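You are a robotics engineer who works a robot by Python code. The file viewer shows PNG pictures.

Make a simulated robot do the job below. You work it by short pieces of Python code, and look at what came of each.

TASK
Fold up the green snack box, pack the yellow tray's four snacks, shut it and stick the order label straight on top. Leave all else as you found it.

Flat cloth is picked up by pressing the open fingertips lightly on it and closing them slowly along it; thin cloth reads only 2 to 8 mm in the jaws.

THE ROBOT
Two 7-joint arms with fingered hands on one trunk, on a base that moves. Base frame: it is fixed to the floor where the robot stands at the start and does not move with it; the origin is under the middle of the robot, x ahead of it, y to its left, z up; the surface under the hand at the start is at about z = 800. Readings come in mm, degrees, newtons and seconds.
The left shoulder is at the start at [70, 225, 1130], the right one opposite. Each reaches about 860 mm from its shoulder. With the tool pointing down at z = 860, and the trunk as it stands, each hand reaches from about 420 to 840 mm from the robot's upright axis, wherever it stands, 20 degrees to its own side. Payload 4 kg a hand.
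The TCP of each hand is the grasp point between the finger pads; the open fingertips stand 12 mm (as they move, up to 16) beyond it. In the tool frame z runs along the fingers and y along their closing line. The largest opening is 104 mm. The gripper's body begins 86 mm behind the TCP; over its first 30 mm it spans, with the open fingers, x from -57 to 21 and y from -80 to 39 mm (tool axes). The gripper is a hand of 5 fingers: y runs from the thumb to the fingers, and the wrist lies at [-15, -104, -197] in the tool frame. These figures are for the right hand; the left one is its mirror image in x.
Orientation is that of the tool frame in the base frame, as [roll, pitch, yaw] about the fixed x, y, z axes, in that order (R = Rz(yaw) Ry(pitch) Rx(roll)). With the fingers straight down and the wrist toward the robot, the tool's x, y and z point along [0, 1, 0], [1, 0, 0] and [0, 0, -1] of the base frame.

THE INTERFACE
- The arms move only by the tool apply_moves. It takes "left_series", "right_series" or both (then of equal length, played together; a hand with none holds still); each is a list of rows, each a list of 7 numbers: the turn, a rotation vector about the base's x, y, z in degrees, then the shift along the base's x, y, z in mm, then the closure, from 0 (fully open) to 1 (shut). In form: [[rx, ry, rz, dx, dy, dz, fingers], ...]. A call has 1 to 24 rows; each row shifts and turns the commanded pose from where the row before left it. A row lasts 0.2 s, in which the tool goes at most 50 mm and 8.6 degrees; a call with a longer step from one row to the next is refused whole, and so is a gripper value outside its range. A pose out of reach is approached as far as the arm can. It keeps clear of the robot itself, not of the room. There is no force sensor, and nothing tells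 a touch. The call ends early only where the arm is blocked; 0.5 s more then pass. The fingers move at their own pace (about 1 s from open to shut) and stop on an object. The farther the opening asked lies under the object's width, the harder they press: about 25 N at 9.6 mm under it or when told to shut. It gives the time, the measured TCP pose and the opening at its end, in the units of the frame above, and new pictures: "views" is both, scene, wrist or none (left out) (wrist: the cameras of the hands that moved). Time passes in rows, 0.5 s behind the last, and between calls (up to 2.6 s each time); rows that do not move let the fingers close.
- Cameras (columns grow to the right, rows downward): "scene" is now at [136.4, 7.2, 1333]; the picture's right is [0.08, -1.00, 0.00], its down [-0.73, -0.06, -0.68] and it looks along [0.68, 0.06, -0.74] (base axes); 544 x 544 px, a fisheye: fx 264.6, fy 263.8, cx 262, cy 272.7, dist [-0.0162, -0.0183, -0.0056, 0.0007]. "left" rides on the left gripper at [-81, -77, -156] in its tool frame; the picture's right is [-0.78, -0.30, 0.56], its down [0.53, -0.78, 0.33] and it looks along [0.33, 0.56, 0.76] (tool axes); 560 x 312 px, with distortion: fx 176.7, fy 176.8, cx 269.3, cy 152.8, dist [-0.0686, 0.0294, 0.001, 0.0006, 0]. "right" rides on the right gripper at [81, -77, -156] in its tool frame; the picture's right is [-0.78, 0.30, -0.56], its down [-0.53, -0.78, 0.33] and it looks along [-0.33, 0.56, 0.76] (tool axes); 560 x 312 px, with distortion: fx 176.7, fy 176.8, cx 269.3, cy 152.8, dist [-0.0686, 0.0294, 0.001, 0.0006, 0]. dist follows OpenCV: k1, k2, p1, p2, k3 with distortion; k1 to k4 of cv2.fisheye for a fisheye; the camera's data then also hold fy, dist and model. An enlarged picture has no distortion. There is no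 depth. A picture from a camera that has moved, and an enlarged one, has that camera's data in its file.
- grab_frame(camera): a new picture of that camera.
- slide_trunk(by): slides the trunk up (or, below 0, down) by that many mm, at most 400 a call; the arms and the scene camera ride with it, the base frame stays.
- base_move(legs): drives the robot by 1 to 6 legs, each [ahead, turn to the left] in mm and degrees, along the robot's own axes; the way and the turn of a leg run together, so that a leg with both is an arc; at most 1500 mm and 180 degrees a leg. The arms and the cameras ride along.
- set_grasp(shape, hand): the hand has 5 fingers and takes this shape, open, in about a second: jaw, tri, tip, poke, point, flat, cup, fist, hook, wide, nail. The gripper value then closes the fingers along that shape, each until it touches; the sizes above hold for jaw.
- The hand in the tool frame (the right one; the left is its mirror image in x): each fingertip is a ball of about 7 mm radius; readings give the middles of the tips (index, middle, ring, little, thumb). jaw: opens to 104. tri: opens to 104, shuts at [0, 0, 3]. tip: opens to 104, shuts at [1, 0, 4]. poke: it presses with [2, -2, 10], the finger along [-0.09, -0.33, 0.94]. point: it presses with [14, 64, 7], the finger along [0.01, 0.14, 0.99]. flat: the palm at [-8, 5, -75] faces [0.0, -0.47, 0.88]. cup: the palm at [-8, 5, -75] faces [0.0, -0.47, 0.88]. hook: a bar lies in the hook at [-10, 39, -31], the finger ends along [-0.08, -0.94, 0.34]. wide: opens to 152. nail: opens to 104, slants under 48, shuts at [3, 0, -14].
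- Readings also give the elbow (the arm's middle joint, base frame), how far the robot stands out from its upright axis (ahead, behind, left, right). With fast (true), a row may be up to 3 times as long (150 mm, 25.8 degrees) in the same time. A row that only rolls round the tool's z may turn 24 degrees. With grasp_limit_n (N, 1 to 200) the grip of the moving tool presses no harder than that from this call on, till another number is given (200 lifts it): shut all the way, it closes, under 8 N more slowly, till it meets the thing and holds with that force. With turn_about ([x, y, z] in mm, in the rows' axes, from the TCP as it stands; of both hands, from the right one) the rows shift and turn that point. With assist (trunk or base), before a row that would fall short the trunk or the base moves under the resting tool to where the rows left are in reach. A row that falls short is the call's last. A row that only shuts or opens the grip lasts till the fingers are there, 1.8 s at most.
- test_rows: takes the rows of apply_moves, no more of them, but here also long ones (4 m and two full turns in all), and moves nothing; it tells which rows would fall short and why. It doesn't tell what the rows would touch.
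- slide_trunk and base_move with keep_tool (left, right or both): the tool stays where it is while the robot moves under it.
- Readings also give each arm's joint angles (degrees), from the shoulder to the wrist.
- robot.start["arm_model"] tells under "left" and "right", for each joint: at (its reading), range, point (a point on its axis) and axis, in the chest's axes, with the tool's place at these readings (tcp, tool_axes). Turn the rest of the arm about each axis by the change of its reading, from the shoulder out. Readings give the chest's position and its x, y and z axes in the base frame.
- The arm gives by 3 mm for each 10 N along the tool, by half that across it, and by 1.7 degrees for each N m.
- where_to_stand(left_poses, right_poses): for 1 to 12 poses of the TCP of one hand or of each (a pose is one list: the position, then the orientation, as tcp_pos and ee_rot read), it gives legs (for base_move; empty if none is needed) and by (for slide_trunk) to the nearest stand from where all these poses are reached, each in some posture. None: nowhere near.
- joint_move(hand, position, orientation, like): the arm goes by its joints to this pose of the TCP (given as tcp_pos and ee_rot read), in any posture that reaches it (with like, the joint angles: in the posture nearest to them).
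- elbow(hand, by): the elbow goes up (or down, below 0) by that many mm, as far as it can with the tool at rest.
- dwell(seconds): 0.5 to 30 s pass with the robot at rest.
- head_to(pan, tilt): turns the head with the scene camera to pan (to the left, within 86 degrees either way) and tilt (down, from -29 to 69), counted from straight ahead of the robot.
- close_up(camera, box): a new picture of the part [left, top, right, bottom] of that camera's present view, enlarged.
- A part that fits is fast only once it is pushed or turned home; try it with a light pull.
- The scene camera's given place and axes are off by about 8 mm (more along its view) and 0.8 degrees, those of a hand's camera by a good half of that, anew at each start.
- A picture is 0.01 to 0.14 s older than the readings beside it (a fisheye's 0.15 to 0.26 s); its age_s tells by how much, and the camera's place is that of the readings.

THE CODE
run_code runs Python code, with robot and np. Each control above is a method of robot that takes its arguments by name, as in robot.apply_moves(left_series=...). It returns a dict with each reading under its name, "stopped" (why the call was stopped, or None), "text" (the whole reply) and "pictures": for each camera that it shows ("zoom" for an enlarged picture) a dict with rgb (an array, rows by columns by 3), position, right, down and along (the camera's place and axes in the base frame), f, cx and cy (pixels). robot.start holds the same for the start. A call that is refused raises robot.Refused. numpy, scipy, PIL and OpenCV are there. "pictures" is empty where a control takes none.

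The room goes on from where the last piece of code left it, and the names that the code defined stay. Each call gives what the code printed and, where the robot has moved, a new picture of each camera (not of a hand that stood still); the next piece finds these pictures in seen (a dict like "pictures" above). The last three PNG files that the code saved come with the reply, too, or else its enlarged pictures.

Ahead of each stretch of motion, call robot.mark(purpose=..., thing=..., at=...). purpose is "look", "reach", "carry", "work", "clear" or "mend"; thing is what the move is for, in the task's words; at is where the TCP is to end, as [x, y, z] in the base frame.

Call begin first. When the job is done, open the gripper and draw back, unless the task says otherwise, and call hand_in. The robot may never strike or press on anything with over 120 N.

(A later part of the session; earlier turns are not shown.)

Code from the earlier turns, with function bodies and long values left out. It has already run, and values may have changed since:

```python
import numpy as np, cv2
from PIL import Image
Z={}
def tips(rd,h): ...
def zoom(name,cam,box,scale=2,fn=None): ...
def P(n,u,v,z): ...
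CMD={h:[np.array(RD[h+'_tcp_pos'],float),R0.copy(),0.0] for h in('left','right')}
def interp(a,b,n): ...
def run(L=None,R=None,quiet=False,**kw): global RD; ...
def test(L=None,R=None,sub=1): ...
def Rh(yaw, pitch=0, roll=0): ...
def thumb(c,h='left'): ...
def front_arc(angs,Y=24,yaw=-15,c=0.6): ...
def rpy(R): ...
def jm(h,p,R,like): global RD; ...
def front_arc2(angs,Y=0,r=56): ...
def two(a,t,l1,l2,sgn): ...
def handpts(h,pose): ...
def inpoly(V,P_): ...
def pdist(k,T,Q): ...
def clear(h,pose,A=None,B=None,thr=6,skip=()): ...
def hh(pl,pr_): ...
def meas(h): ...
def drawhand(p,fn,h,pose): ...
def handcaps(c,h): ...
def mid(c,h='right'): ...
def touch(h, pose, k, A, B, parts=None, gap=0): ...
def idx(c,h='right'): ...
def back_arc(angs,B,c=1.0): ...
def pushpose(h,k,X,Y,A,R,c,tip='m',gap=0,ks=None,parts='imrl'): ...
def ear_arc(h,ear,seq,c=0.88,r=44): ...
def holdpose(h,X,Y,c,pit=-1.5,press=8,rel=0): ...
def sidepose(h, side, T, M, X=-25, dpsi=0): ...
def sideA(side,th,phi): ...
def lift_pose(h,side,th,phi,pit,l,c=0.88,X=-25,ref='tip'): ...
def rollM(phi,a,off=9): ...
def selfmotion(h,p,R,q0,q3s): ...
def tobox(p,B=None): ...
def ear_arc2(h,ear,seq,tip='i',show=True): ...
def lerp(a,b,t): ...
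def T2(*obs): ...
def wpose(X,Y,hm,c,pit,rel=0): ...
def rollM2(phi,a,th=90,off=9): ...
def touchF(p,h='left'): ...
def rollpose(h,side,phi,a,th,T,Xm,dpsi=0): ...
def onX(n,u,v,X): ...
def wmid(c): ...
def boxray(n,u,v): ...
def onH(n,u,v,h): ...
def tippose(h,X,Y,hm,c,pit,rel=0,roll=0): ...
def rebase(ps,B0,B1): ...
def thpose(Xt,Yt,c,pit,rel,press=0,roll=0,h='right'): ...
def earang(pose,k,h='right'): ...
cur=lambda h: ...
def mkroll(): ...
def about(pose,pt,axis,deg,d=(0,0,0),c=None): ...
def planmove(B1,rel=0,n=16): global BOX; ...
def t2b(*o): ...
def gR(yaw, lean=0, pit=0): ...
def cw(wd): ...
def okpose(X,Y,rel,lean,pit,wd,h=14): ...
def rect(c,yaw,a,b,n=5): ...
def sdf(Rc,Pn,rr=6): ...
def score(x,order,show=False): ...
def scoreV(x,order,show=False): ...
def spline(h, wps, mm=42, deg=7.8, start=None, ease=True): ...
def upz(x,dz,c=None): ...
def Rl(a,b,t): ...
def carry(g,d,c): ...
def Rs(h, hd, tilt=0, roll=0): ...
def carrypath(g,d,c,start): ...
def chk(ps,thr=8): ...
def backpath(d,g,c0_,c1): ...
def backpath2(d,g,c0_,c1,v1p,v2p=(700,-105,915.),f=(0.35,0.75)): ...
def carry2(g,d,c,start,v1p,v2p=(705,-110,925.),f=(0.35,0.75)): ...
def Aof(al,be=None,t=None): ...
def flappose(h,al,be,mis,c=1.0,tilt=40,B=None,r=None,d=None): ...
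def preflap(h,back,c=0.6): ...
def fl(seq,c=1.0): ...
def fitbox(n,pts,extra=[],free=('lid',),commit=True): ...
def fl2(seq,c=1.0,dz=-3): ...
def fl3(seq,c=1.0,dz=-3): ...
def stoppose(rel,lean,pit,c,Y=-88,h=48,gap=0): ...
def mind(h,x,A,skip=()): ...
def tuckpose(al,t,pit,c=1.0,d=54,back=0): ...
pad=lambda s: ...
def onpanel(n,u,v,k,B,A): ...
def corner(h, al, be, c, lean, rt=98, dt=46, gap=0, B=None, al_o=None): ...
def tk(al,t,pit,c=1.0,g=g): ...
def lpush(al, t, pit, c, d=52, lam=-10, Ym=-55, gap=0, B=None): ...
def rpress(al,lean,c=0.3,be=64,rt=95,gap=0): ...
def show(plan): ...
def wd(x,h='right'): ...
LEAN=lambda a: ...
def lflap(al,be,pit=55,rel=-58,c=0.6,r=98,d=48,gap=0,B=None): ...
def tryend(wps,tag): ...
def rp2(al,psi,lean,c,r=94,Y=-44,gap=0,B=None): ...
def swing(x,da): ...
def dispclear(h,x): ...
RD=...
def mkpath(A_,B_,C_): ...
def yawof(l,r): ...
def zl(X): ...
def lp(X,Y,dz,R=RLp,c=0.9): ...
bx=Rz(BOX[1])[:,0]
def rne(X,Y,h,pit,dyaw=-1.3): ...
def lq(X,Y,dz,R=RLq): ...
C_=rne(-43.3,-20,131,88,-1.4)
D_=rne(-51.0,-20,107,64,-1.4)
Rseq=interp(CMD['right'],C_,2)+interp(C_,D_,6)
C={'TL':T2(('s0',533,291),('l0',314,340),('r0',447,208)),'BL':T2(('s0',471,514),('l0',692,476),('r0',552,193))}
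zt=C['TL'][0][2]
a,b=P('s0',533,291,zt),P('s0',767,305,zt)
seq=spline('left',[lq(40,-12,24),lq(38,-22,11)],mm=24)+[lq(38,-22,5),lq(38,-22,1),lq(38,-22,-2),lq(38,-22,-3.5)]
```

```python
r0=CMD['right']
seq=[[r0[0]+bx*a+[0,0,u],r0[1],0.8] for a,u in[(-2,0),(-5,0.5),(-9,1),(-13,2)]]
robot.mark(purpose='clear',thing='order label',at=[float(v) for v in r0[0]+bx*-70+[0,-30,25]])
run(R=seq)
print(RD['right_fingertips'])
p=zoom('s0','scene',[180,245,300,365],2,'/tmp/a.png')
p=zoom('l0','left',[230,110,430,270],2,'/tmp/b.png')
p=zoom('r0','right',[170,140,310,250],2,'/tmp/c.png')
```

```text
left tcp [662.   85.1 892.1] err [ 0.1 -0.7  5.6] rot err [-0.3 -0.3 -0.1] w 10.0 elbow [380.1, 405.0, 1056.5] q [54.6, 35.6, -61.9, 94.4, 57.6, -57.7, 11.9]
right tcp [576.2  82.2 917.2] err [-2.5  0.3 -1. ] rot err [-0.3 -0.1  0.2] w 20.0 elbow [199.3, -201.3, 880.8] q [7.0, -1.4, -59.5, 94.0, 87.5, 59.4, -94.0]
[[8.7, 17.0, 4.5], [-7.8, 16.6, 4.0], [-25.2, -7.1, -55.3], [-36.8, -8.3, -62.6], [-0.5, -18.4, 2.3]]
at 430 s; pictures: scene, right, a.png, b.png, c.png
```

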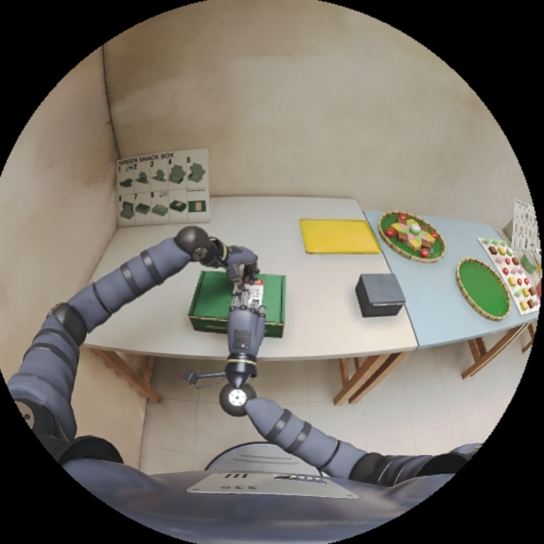

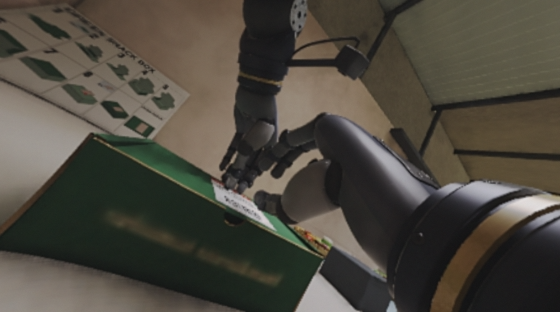

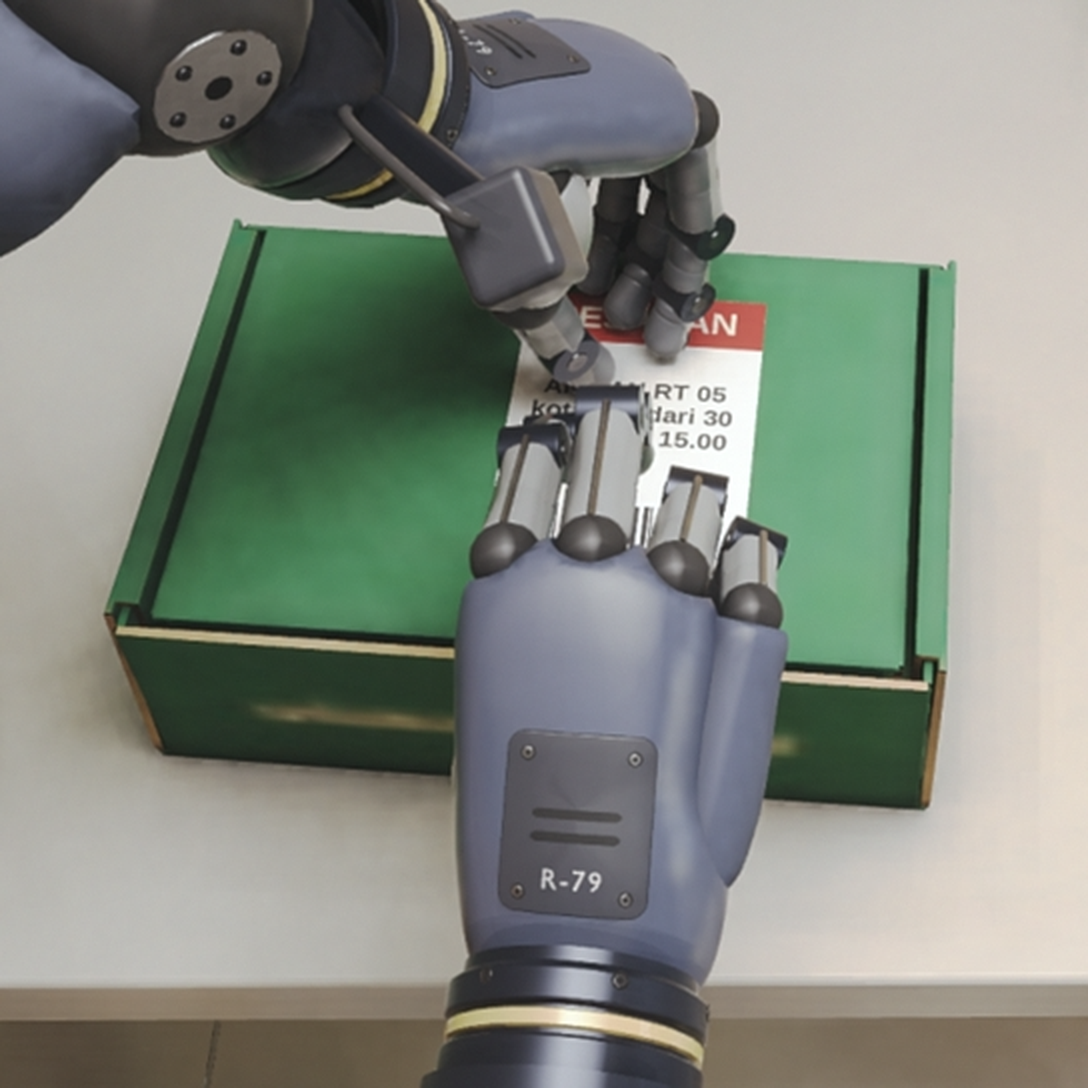

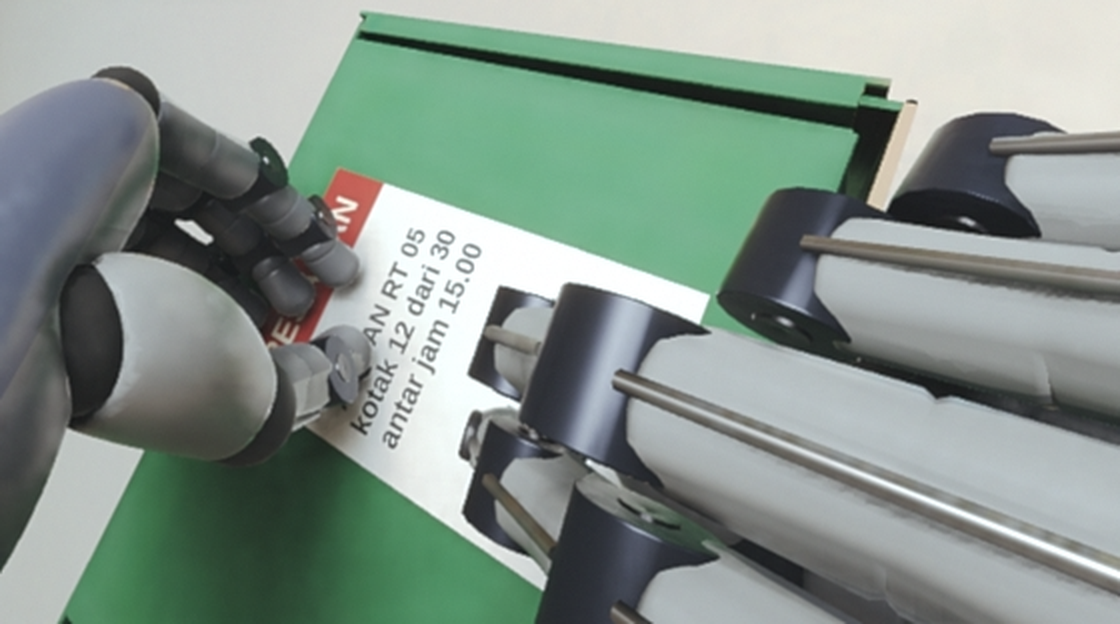

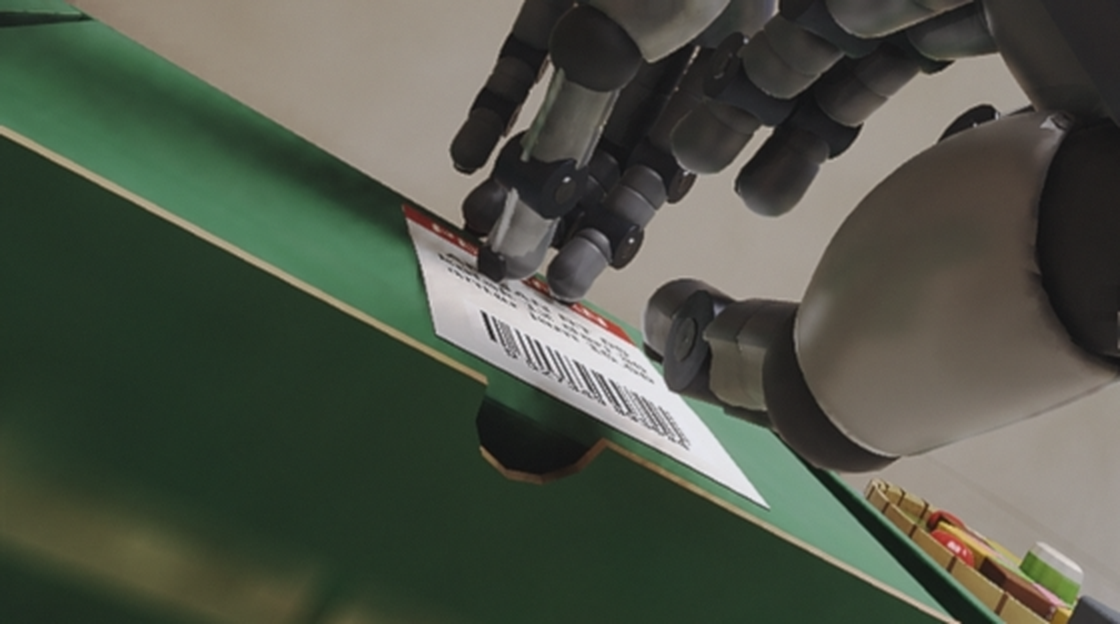

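```python
r0=CMD['right']
w=[[r0[0]+bx*-38+[0,-8,18],r0[1],0.8],[r0[0]+bx*-62+[0,-70,50],Rh(8,60),0.45],[np.array([505,-110,985.]),Rh(16,52),0.0]]
Rseq=spline('right',w,mm=34)
Lseq=[lq(38,-22,-2.2),lq(38,-22,-1.2),lq(30,-19,-1.2),lq(18,-15,-1.2),lq(6,-12,-1.2)]
print([clear('right',x,thr=10) for x in Rseq],[hh(l,r) for l,r in zip(Lseq+[Lseq[-1]]*8,Rseq)])
print(hh(lq(-32,-40,0),Rseq[-1]))
r=test(L=Lseq,R=Rseq)
if 'every row' in r['text']:
    robot.mark(purpose='work',thing='order label',at=[float(v) for v in lq(-30,-12,-1.2)[0]])
    run(L=Lseq,R=Rseq)
    print(RD['left_fingertips'],[tobox(t).round(1) for t in tips(RD,'left')])
    p=zoom('s0','scene',[180,245,300,365],2,'/tmp/a.png')
    p=zoom('l0','left',[200,90,430,270],2,'/tmp/b.png')
```

```text
['', '', '', '', '', '', '', ''] ['cam-m1 32', 'cam-m1 30', 'cam-i1 32', 'cam-i2 51', 'cam-i2 78', 'cam-i2 106', 'cam-i2 134', 'cam-i3 162']
cam-i2 141
every row is in reach
left fingertips at the last pose, as now bent (base frame): [[634.0, 85.0, 885.0], [645.0, 98.0, 884.0], [656.0, 110.0, 887.0], [668.0, 121.0, 899.0], [619.0, 106.0, 885.0]]
right fingertips at the last pose, as now bent (base frame): [[513.0, -96.0, 996.0], [517.0, -113.0, 996.0], [463.0, -146.0, 1013.0], [460.0, -158.0, 1017.0], [494.0, -111.0, 969.0]]
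left tcp [629.4  95.1 892. ] err [-0.5 -0.7  4.5] rot err [-0.5 -0.4 -0.1] w 9.3 elbow [359.0, 426.5, 1051.9] q [51.6, 40.2, -61.4, 102.4, 55.5, -58.0, 15.5]
right tcp [ 502.3 -108.4  982.8] err [-2.7  1.6 -2.2] rot err [-0.3  0.1  0.3] w 102.8 elbow [144.4, -449.3, 964.3] q [-4.7, 44.7, -42.9, 143.0, 133.2, 47.4, -110.7]
[[-5.7, 12.6, 3.8], [11.4, 11.6, 3.5], [27.3, 13.3, -0.8], [42.3, 15.5, -11.6], [-0.2, -13.5, 3.5]] [array([  1.3, -20.7,  86.1]), array([11.6, -7. , 85.4]), array([23.1,  4.4, 88.9]), array([34.5, 15.2, 99. ]), array([-15.1,   0.3,  84.9])]
at 432 s; pictures: scene, right, left, a.png, b.png
```

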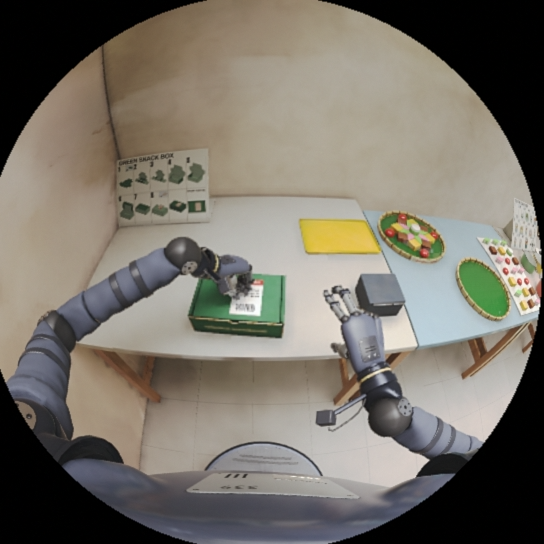

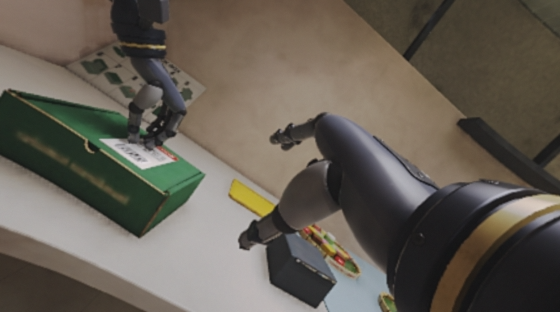

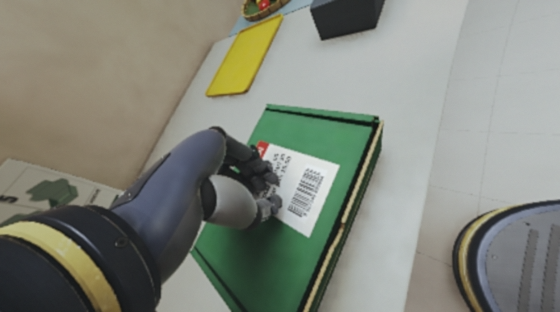

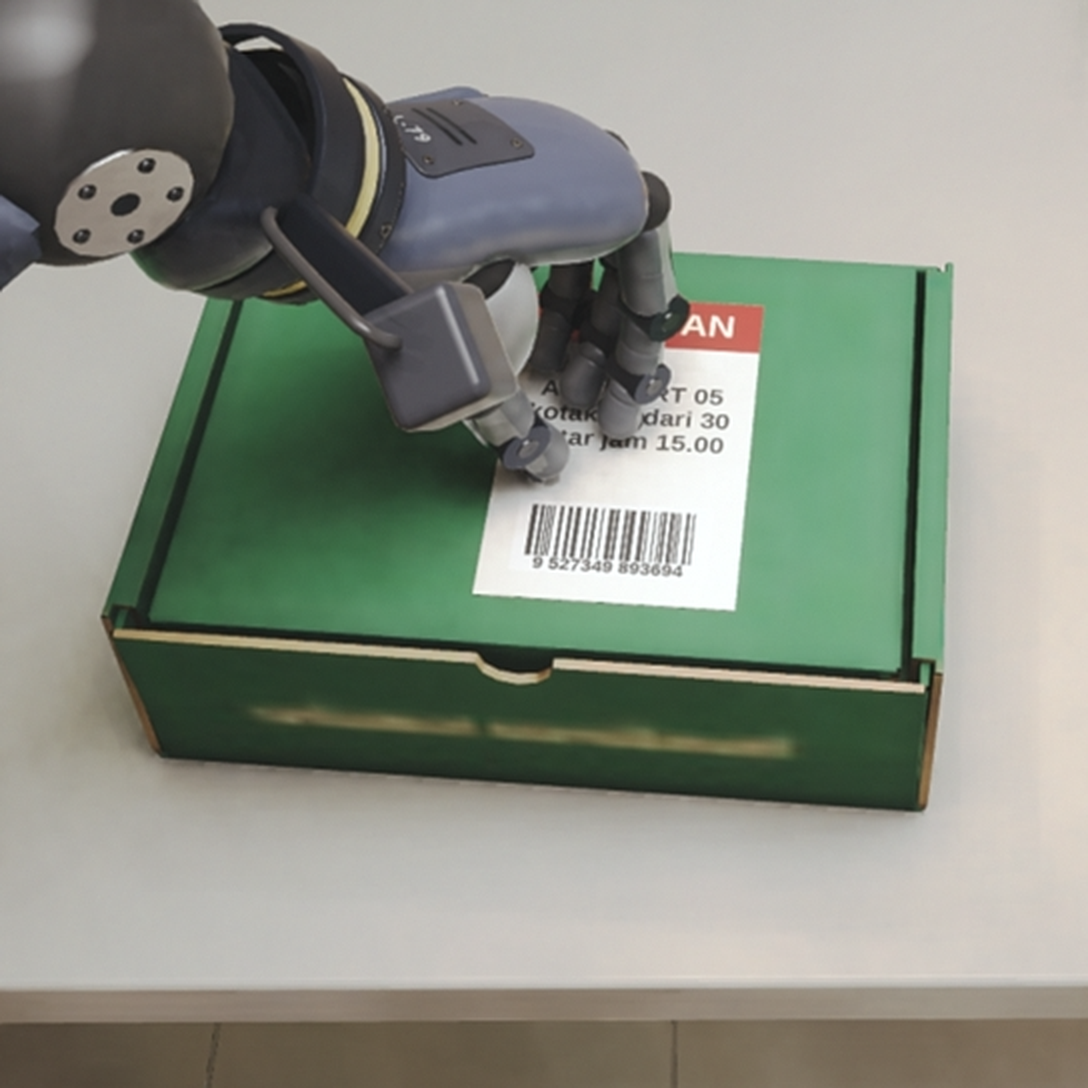

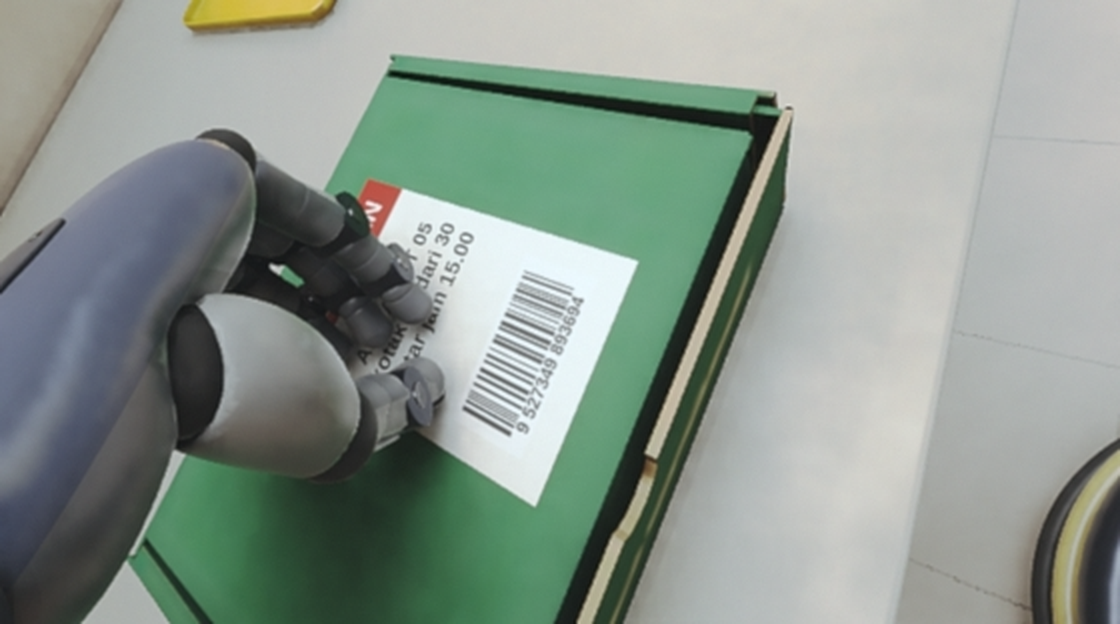

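```python
Lseq=spline('left',[lq(-28,-12,-0.8),lq(-34,-26,-0.8),lq(-31,-43,-0.8),lq(0,-44,-1.3),lq(44,-43,-2.0)],mm=13)
e=Lseq[-1]
END=[np.array([585,285,1000.]),Rh(-25,22),0.0]
Lout=spline('left',[[e[0]+[0,0,12],e[1],0.9],[e[0]+[-12,35,55],Rl(e[1],END[1],0.2),0.7],END],start=e,mm=40)
Lout=[[e[0]+[0,0,7],e[1],0.9]]+Lout
print(len(Lseq),len(Lout),[clear('left',x,thr=8) for x in Lout])
r=test(L=Lseq+Lout)
if 'every row' in r['text']:
    robot.mark(purpose='work',thing='order label',at=[float(v) for v in e[0]])
    ok=run(L=Lseq)
    if ok:
        robot.mark(purpose='clear',thing='order label',at=[float(v) for v in END[0]])
        run(L=Lout)
    p=zoom('s0','scene',[180,245,300,365],2,'/tmp/a.png')
    p=zoom('r0','right',[0,60,240,260],2,'/tmp/b.png')
```

```text
11 8 ['lid:m3(out)3,t2(out)4,i3(out)4,r3(out)5', '', '', '', '', '', '', '']
every row is in reach
left fingertips at the last pose, as now bent (base frame): [[593.0, 276.0, 1001.0], [600.0, 291.0, 1001.0], [606.0, 306.0, 1005.0], [610.0, 321.0, 1017.0], [574.0, 291.0, 993.0]]
left tcp [665.7  65.4 890.9] err [-2.2  0.6  2.6] rot err [-0.3 -0.  -0.1] w 11.1 elbow [389.5, 385.2, 1050.2] q [54.6, 31.9, -61.5, 92.4, 55.6, -59.1, 12.8]
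right tcp [ 502.3 -108.5  982.7] err [-2.7  1.5 -2.3] rot err [-0.2  0.   0.2] w 102.8 elbow [144.4, -449.3, 964.3] q [-4.6, 44.5, -42.9, 143.0, 133.1, 47.5, -110.7]
left tcp [ 582.4  286.6 1002.3] err [-2.6  1.6  2.3] rot err [-0.2 -0.1 -0.4] w 95.6 elbow [182.6, 552.5, 1182.9] q [34.2, 85.0, -44.8, 125.5, 54.6, -27.9, 30.4]
right tcp [ 505.8 -108.   984.5] err [ 0.8  2.  -0.5] rot err [-0.2  0.1  0.3] w 102.8 elbow [144.5, -446.8, 963.4] q [-4.6, 44.6, -42.9, 143.0, 133.2, 47.5, -110.7]
at 439 s; pictures: scene, left, a.png, b.png
```

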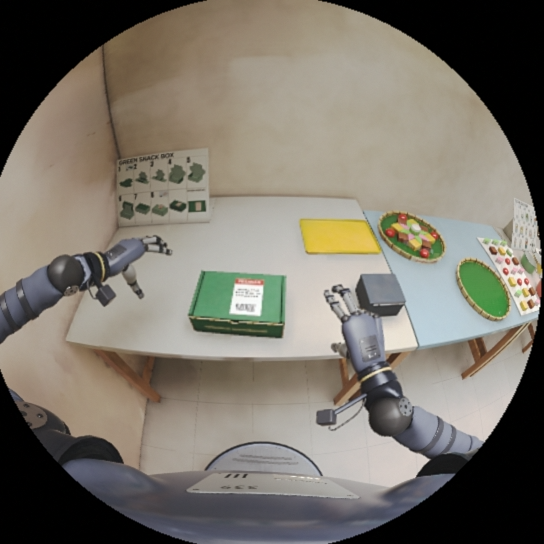

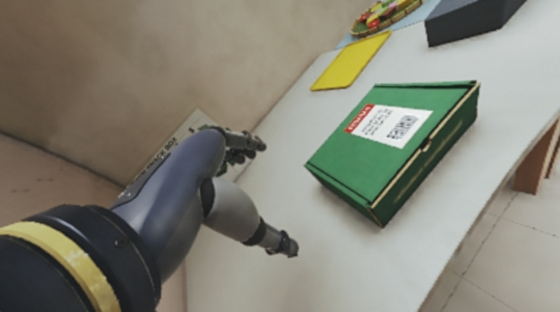

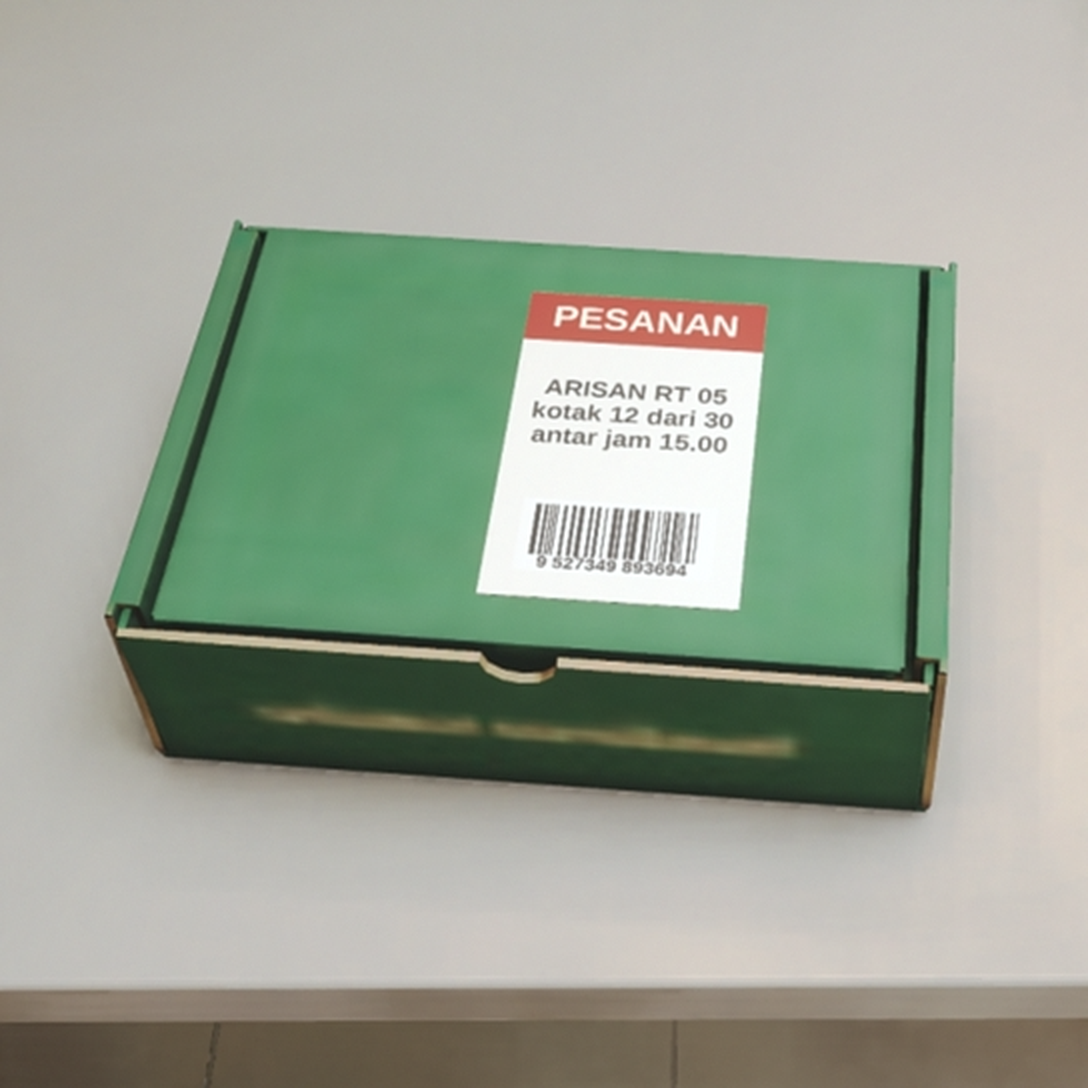

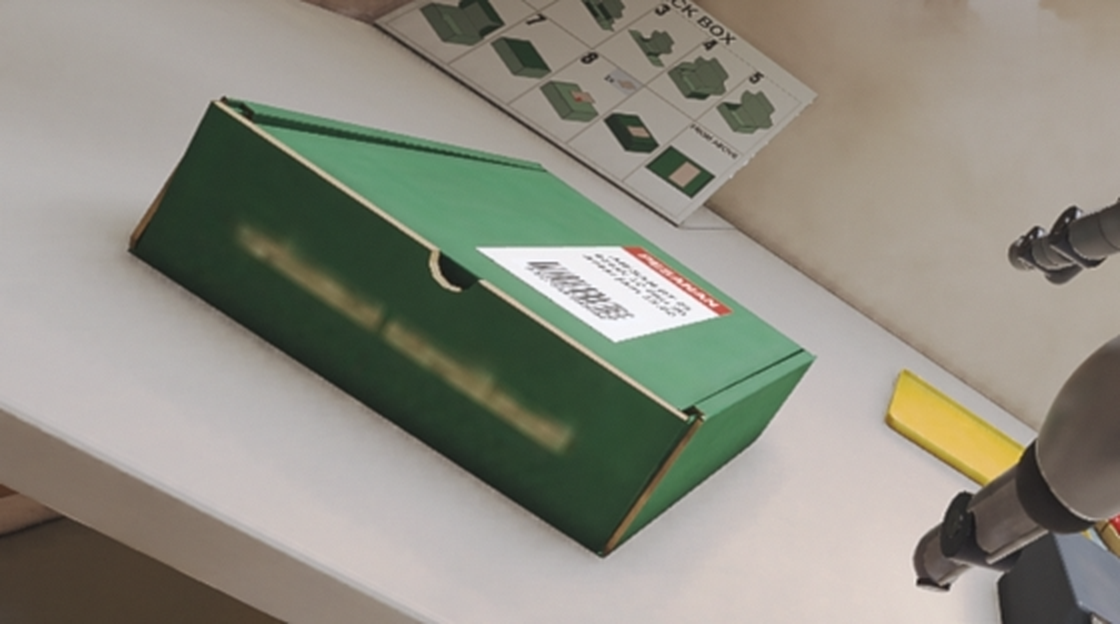

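```python
def zlid(n,u,v):
    z=880
    for i in range(3): X=P(n,u,v,z);z=zl(tobox(X)[0])
    return X
lab=[zlid('s0',*uv) for uv in[(533,292),(767,306),(740,610),(476,594)]];lid=[zlid('s0',*uv) for uv in[(266,229),(920,268),(904,671),(153,618)]]
for nm,Q in(('label',lab),('lid',lid)):
    d=Q[0]+Q[1]-Q[2]-Q[3];print(nm,[tobox(x)[:2].round(1).tolist() for x in Q],'yaw',round(yawof(Q[0],Q[1]),2),round(yawof(Q[3],Q[2]),2),round(np.degrees(np.arctan2(d[1],d[0])),2))
a=Z['s0']['rgb'].astype(float)
RD=robot.dwell(seconds=3)
p=zoom('s9','scene',[180,245,300,365],1);print('picture change',np.abs(cv2.GaussianBlur(p['rgb'].astype(float),(0,0),2)-cv2.GaussianBlur(a,(0,0),2)).max().round(1),RD['left_grip_width'],RD['right_grip_width'])
now=robot.grab_frame(camera='scene')['pictures']['scene']['rgb'];st=robot.start['pictures']['scene']['rgb']
Image.fromarray(np.hstack([st,now])).resize((1632,816),Image.LANCZOS).save('/tmp/a.png')
p=zoom('l0','left',[290,60,500,240],2,'/tmp/b.png')
```

```text
label [[54.8, 16.6], [54.7, -58.9], [-57.8, -59.6], [-58.3, 16.8]] yaw -0.11 0.37 0.12
lid [[74.9, 108.4], [74.2, -107.2], [-74.0, -107.2], [-73.3, 108.0]] yaw -0.18 -0.2 0.08
picture change 16.4 95.0 102.8
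at 447 s; pictures: scene, a.png, b.png
```

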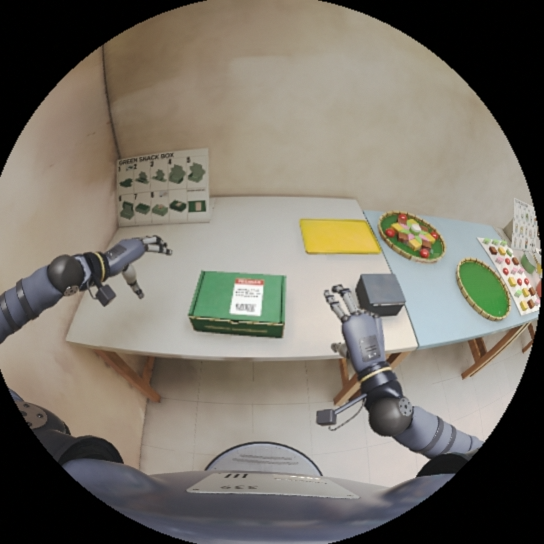

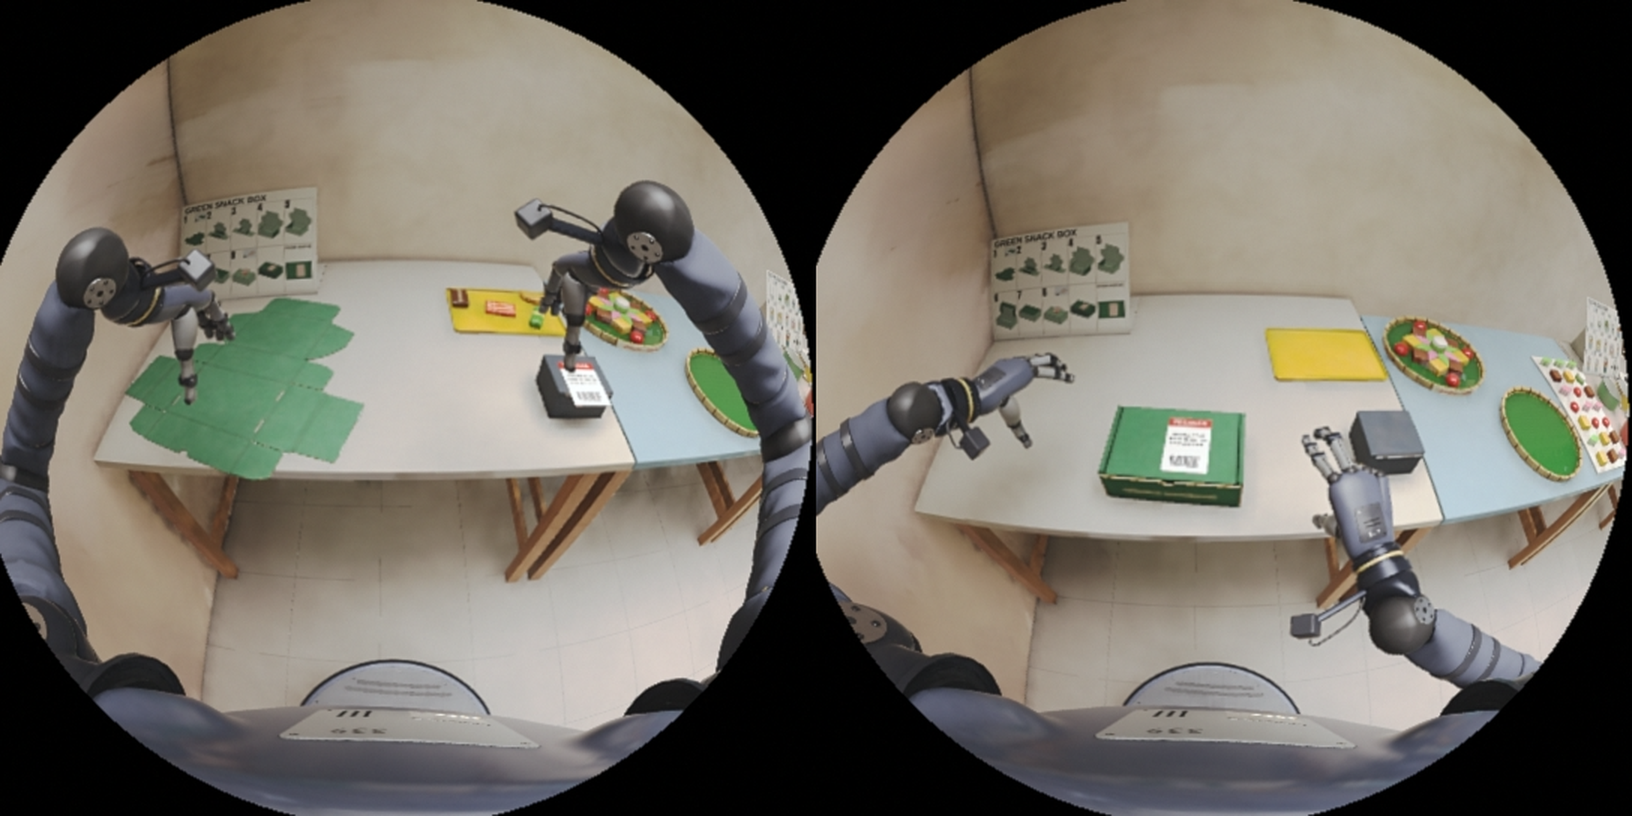

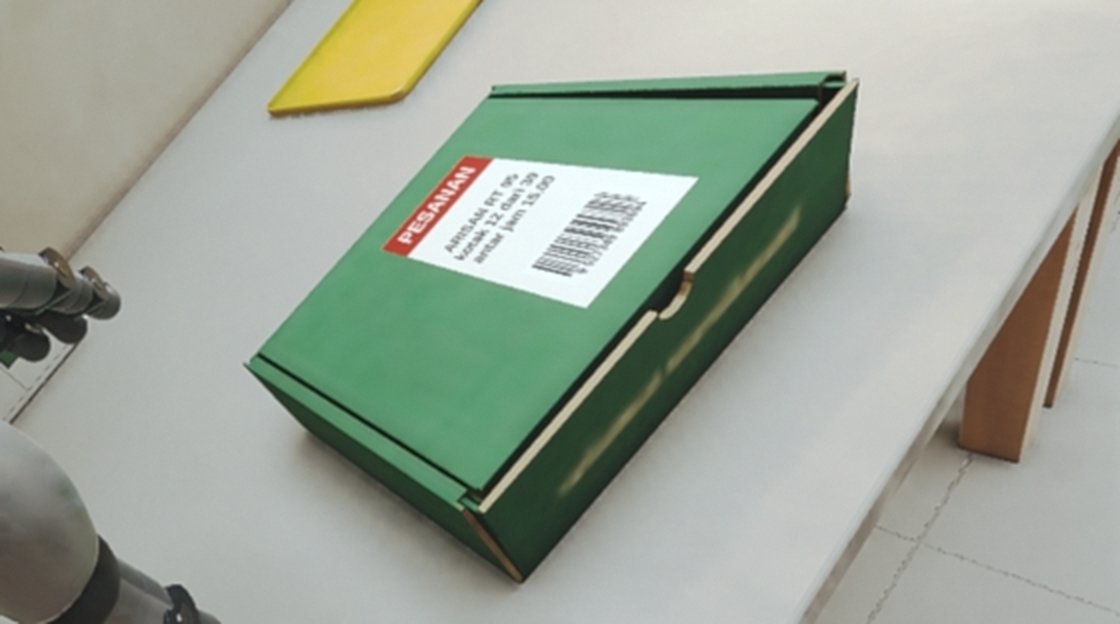

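Request:
hand_in()

```text
Handed in.
```

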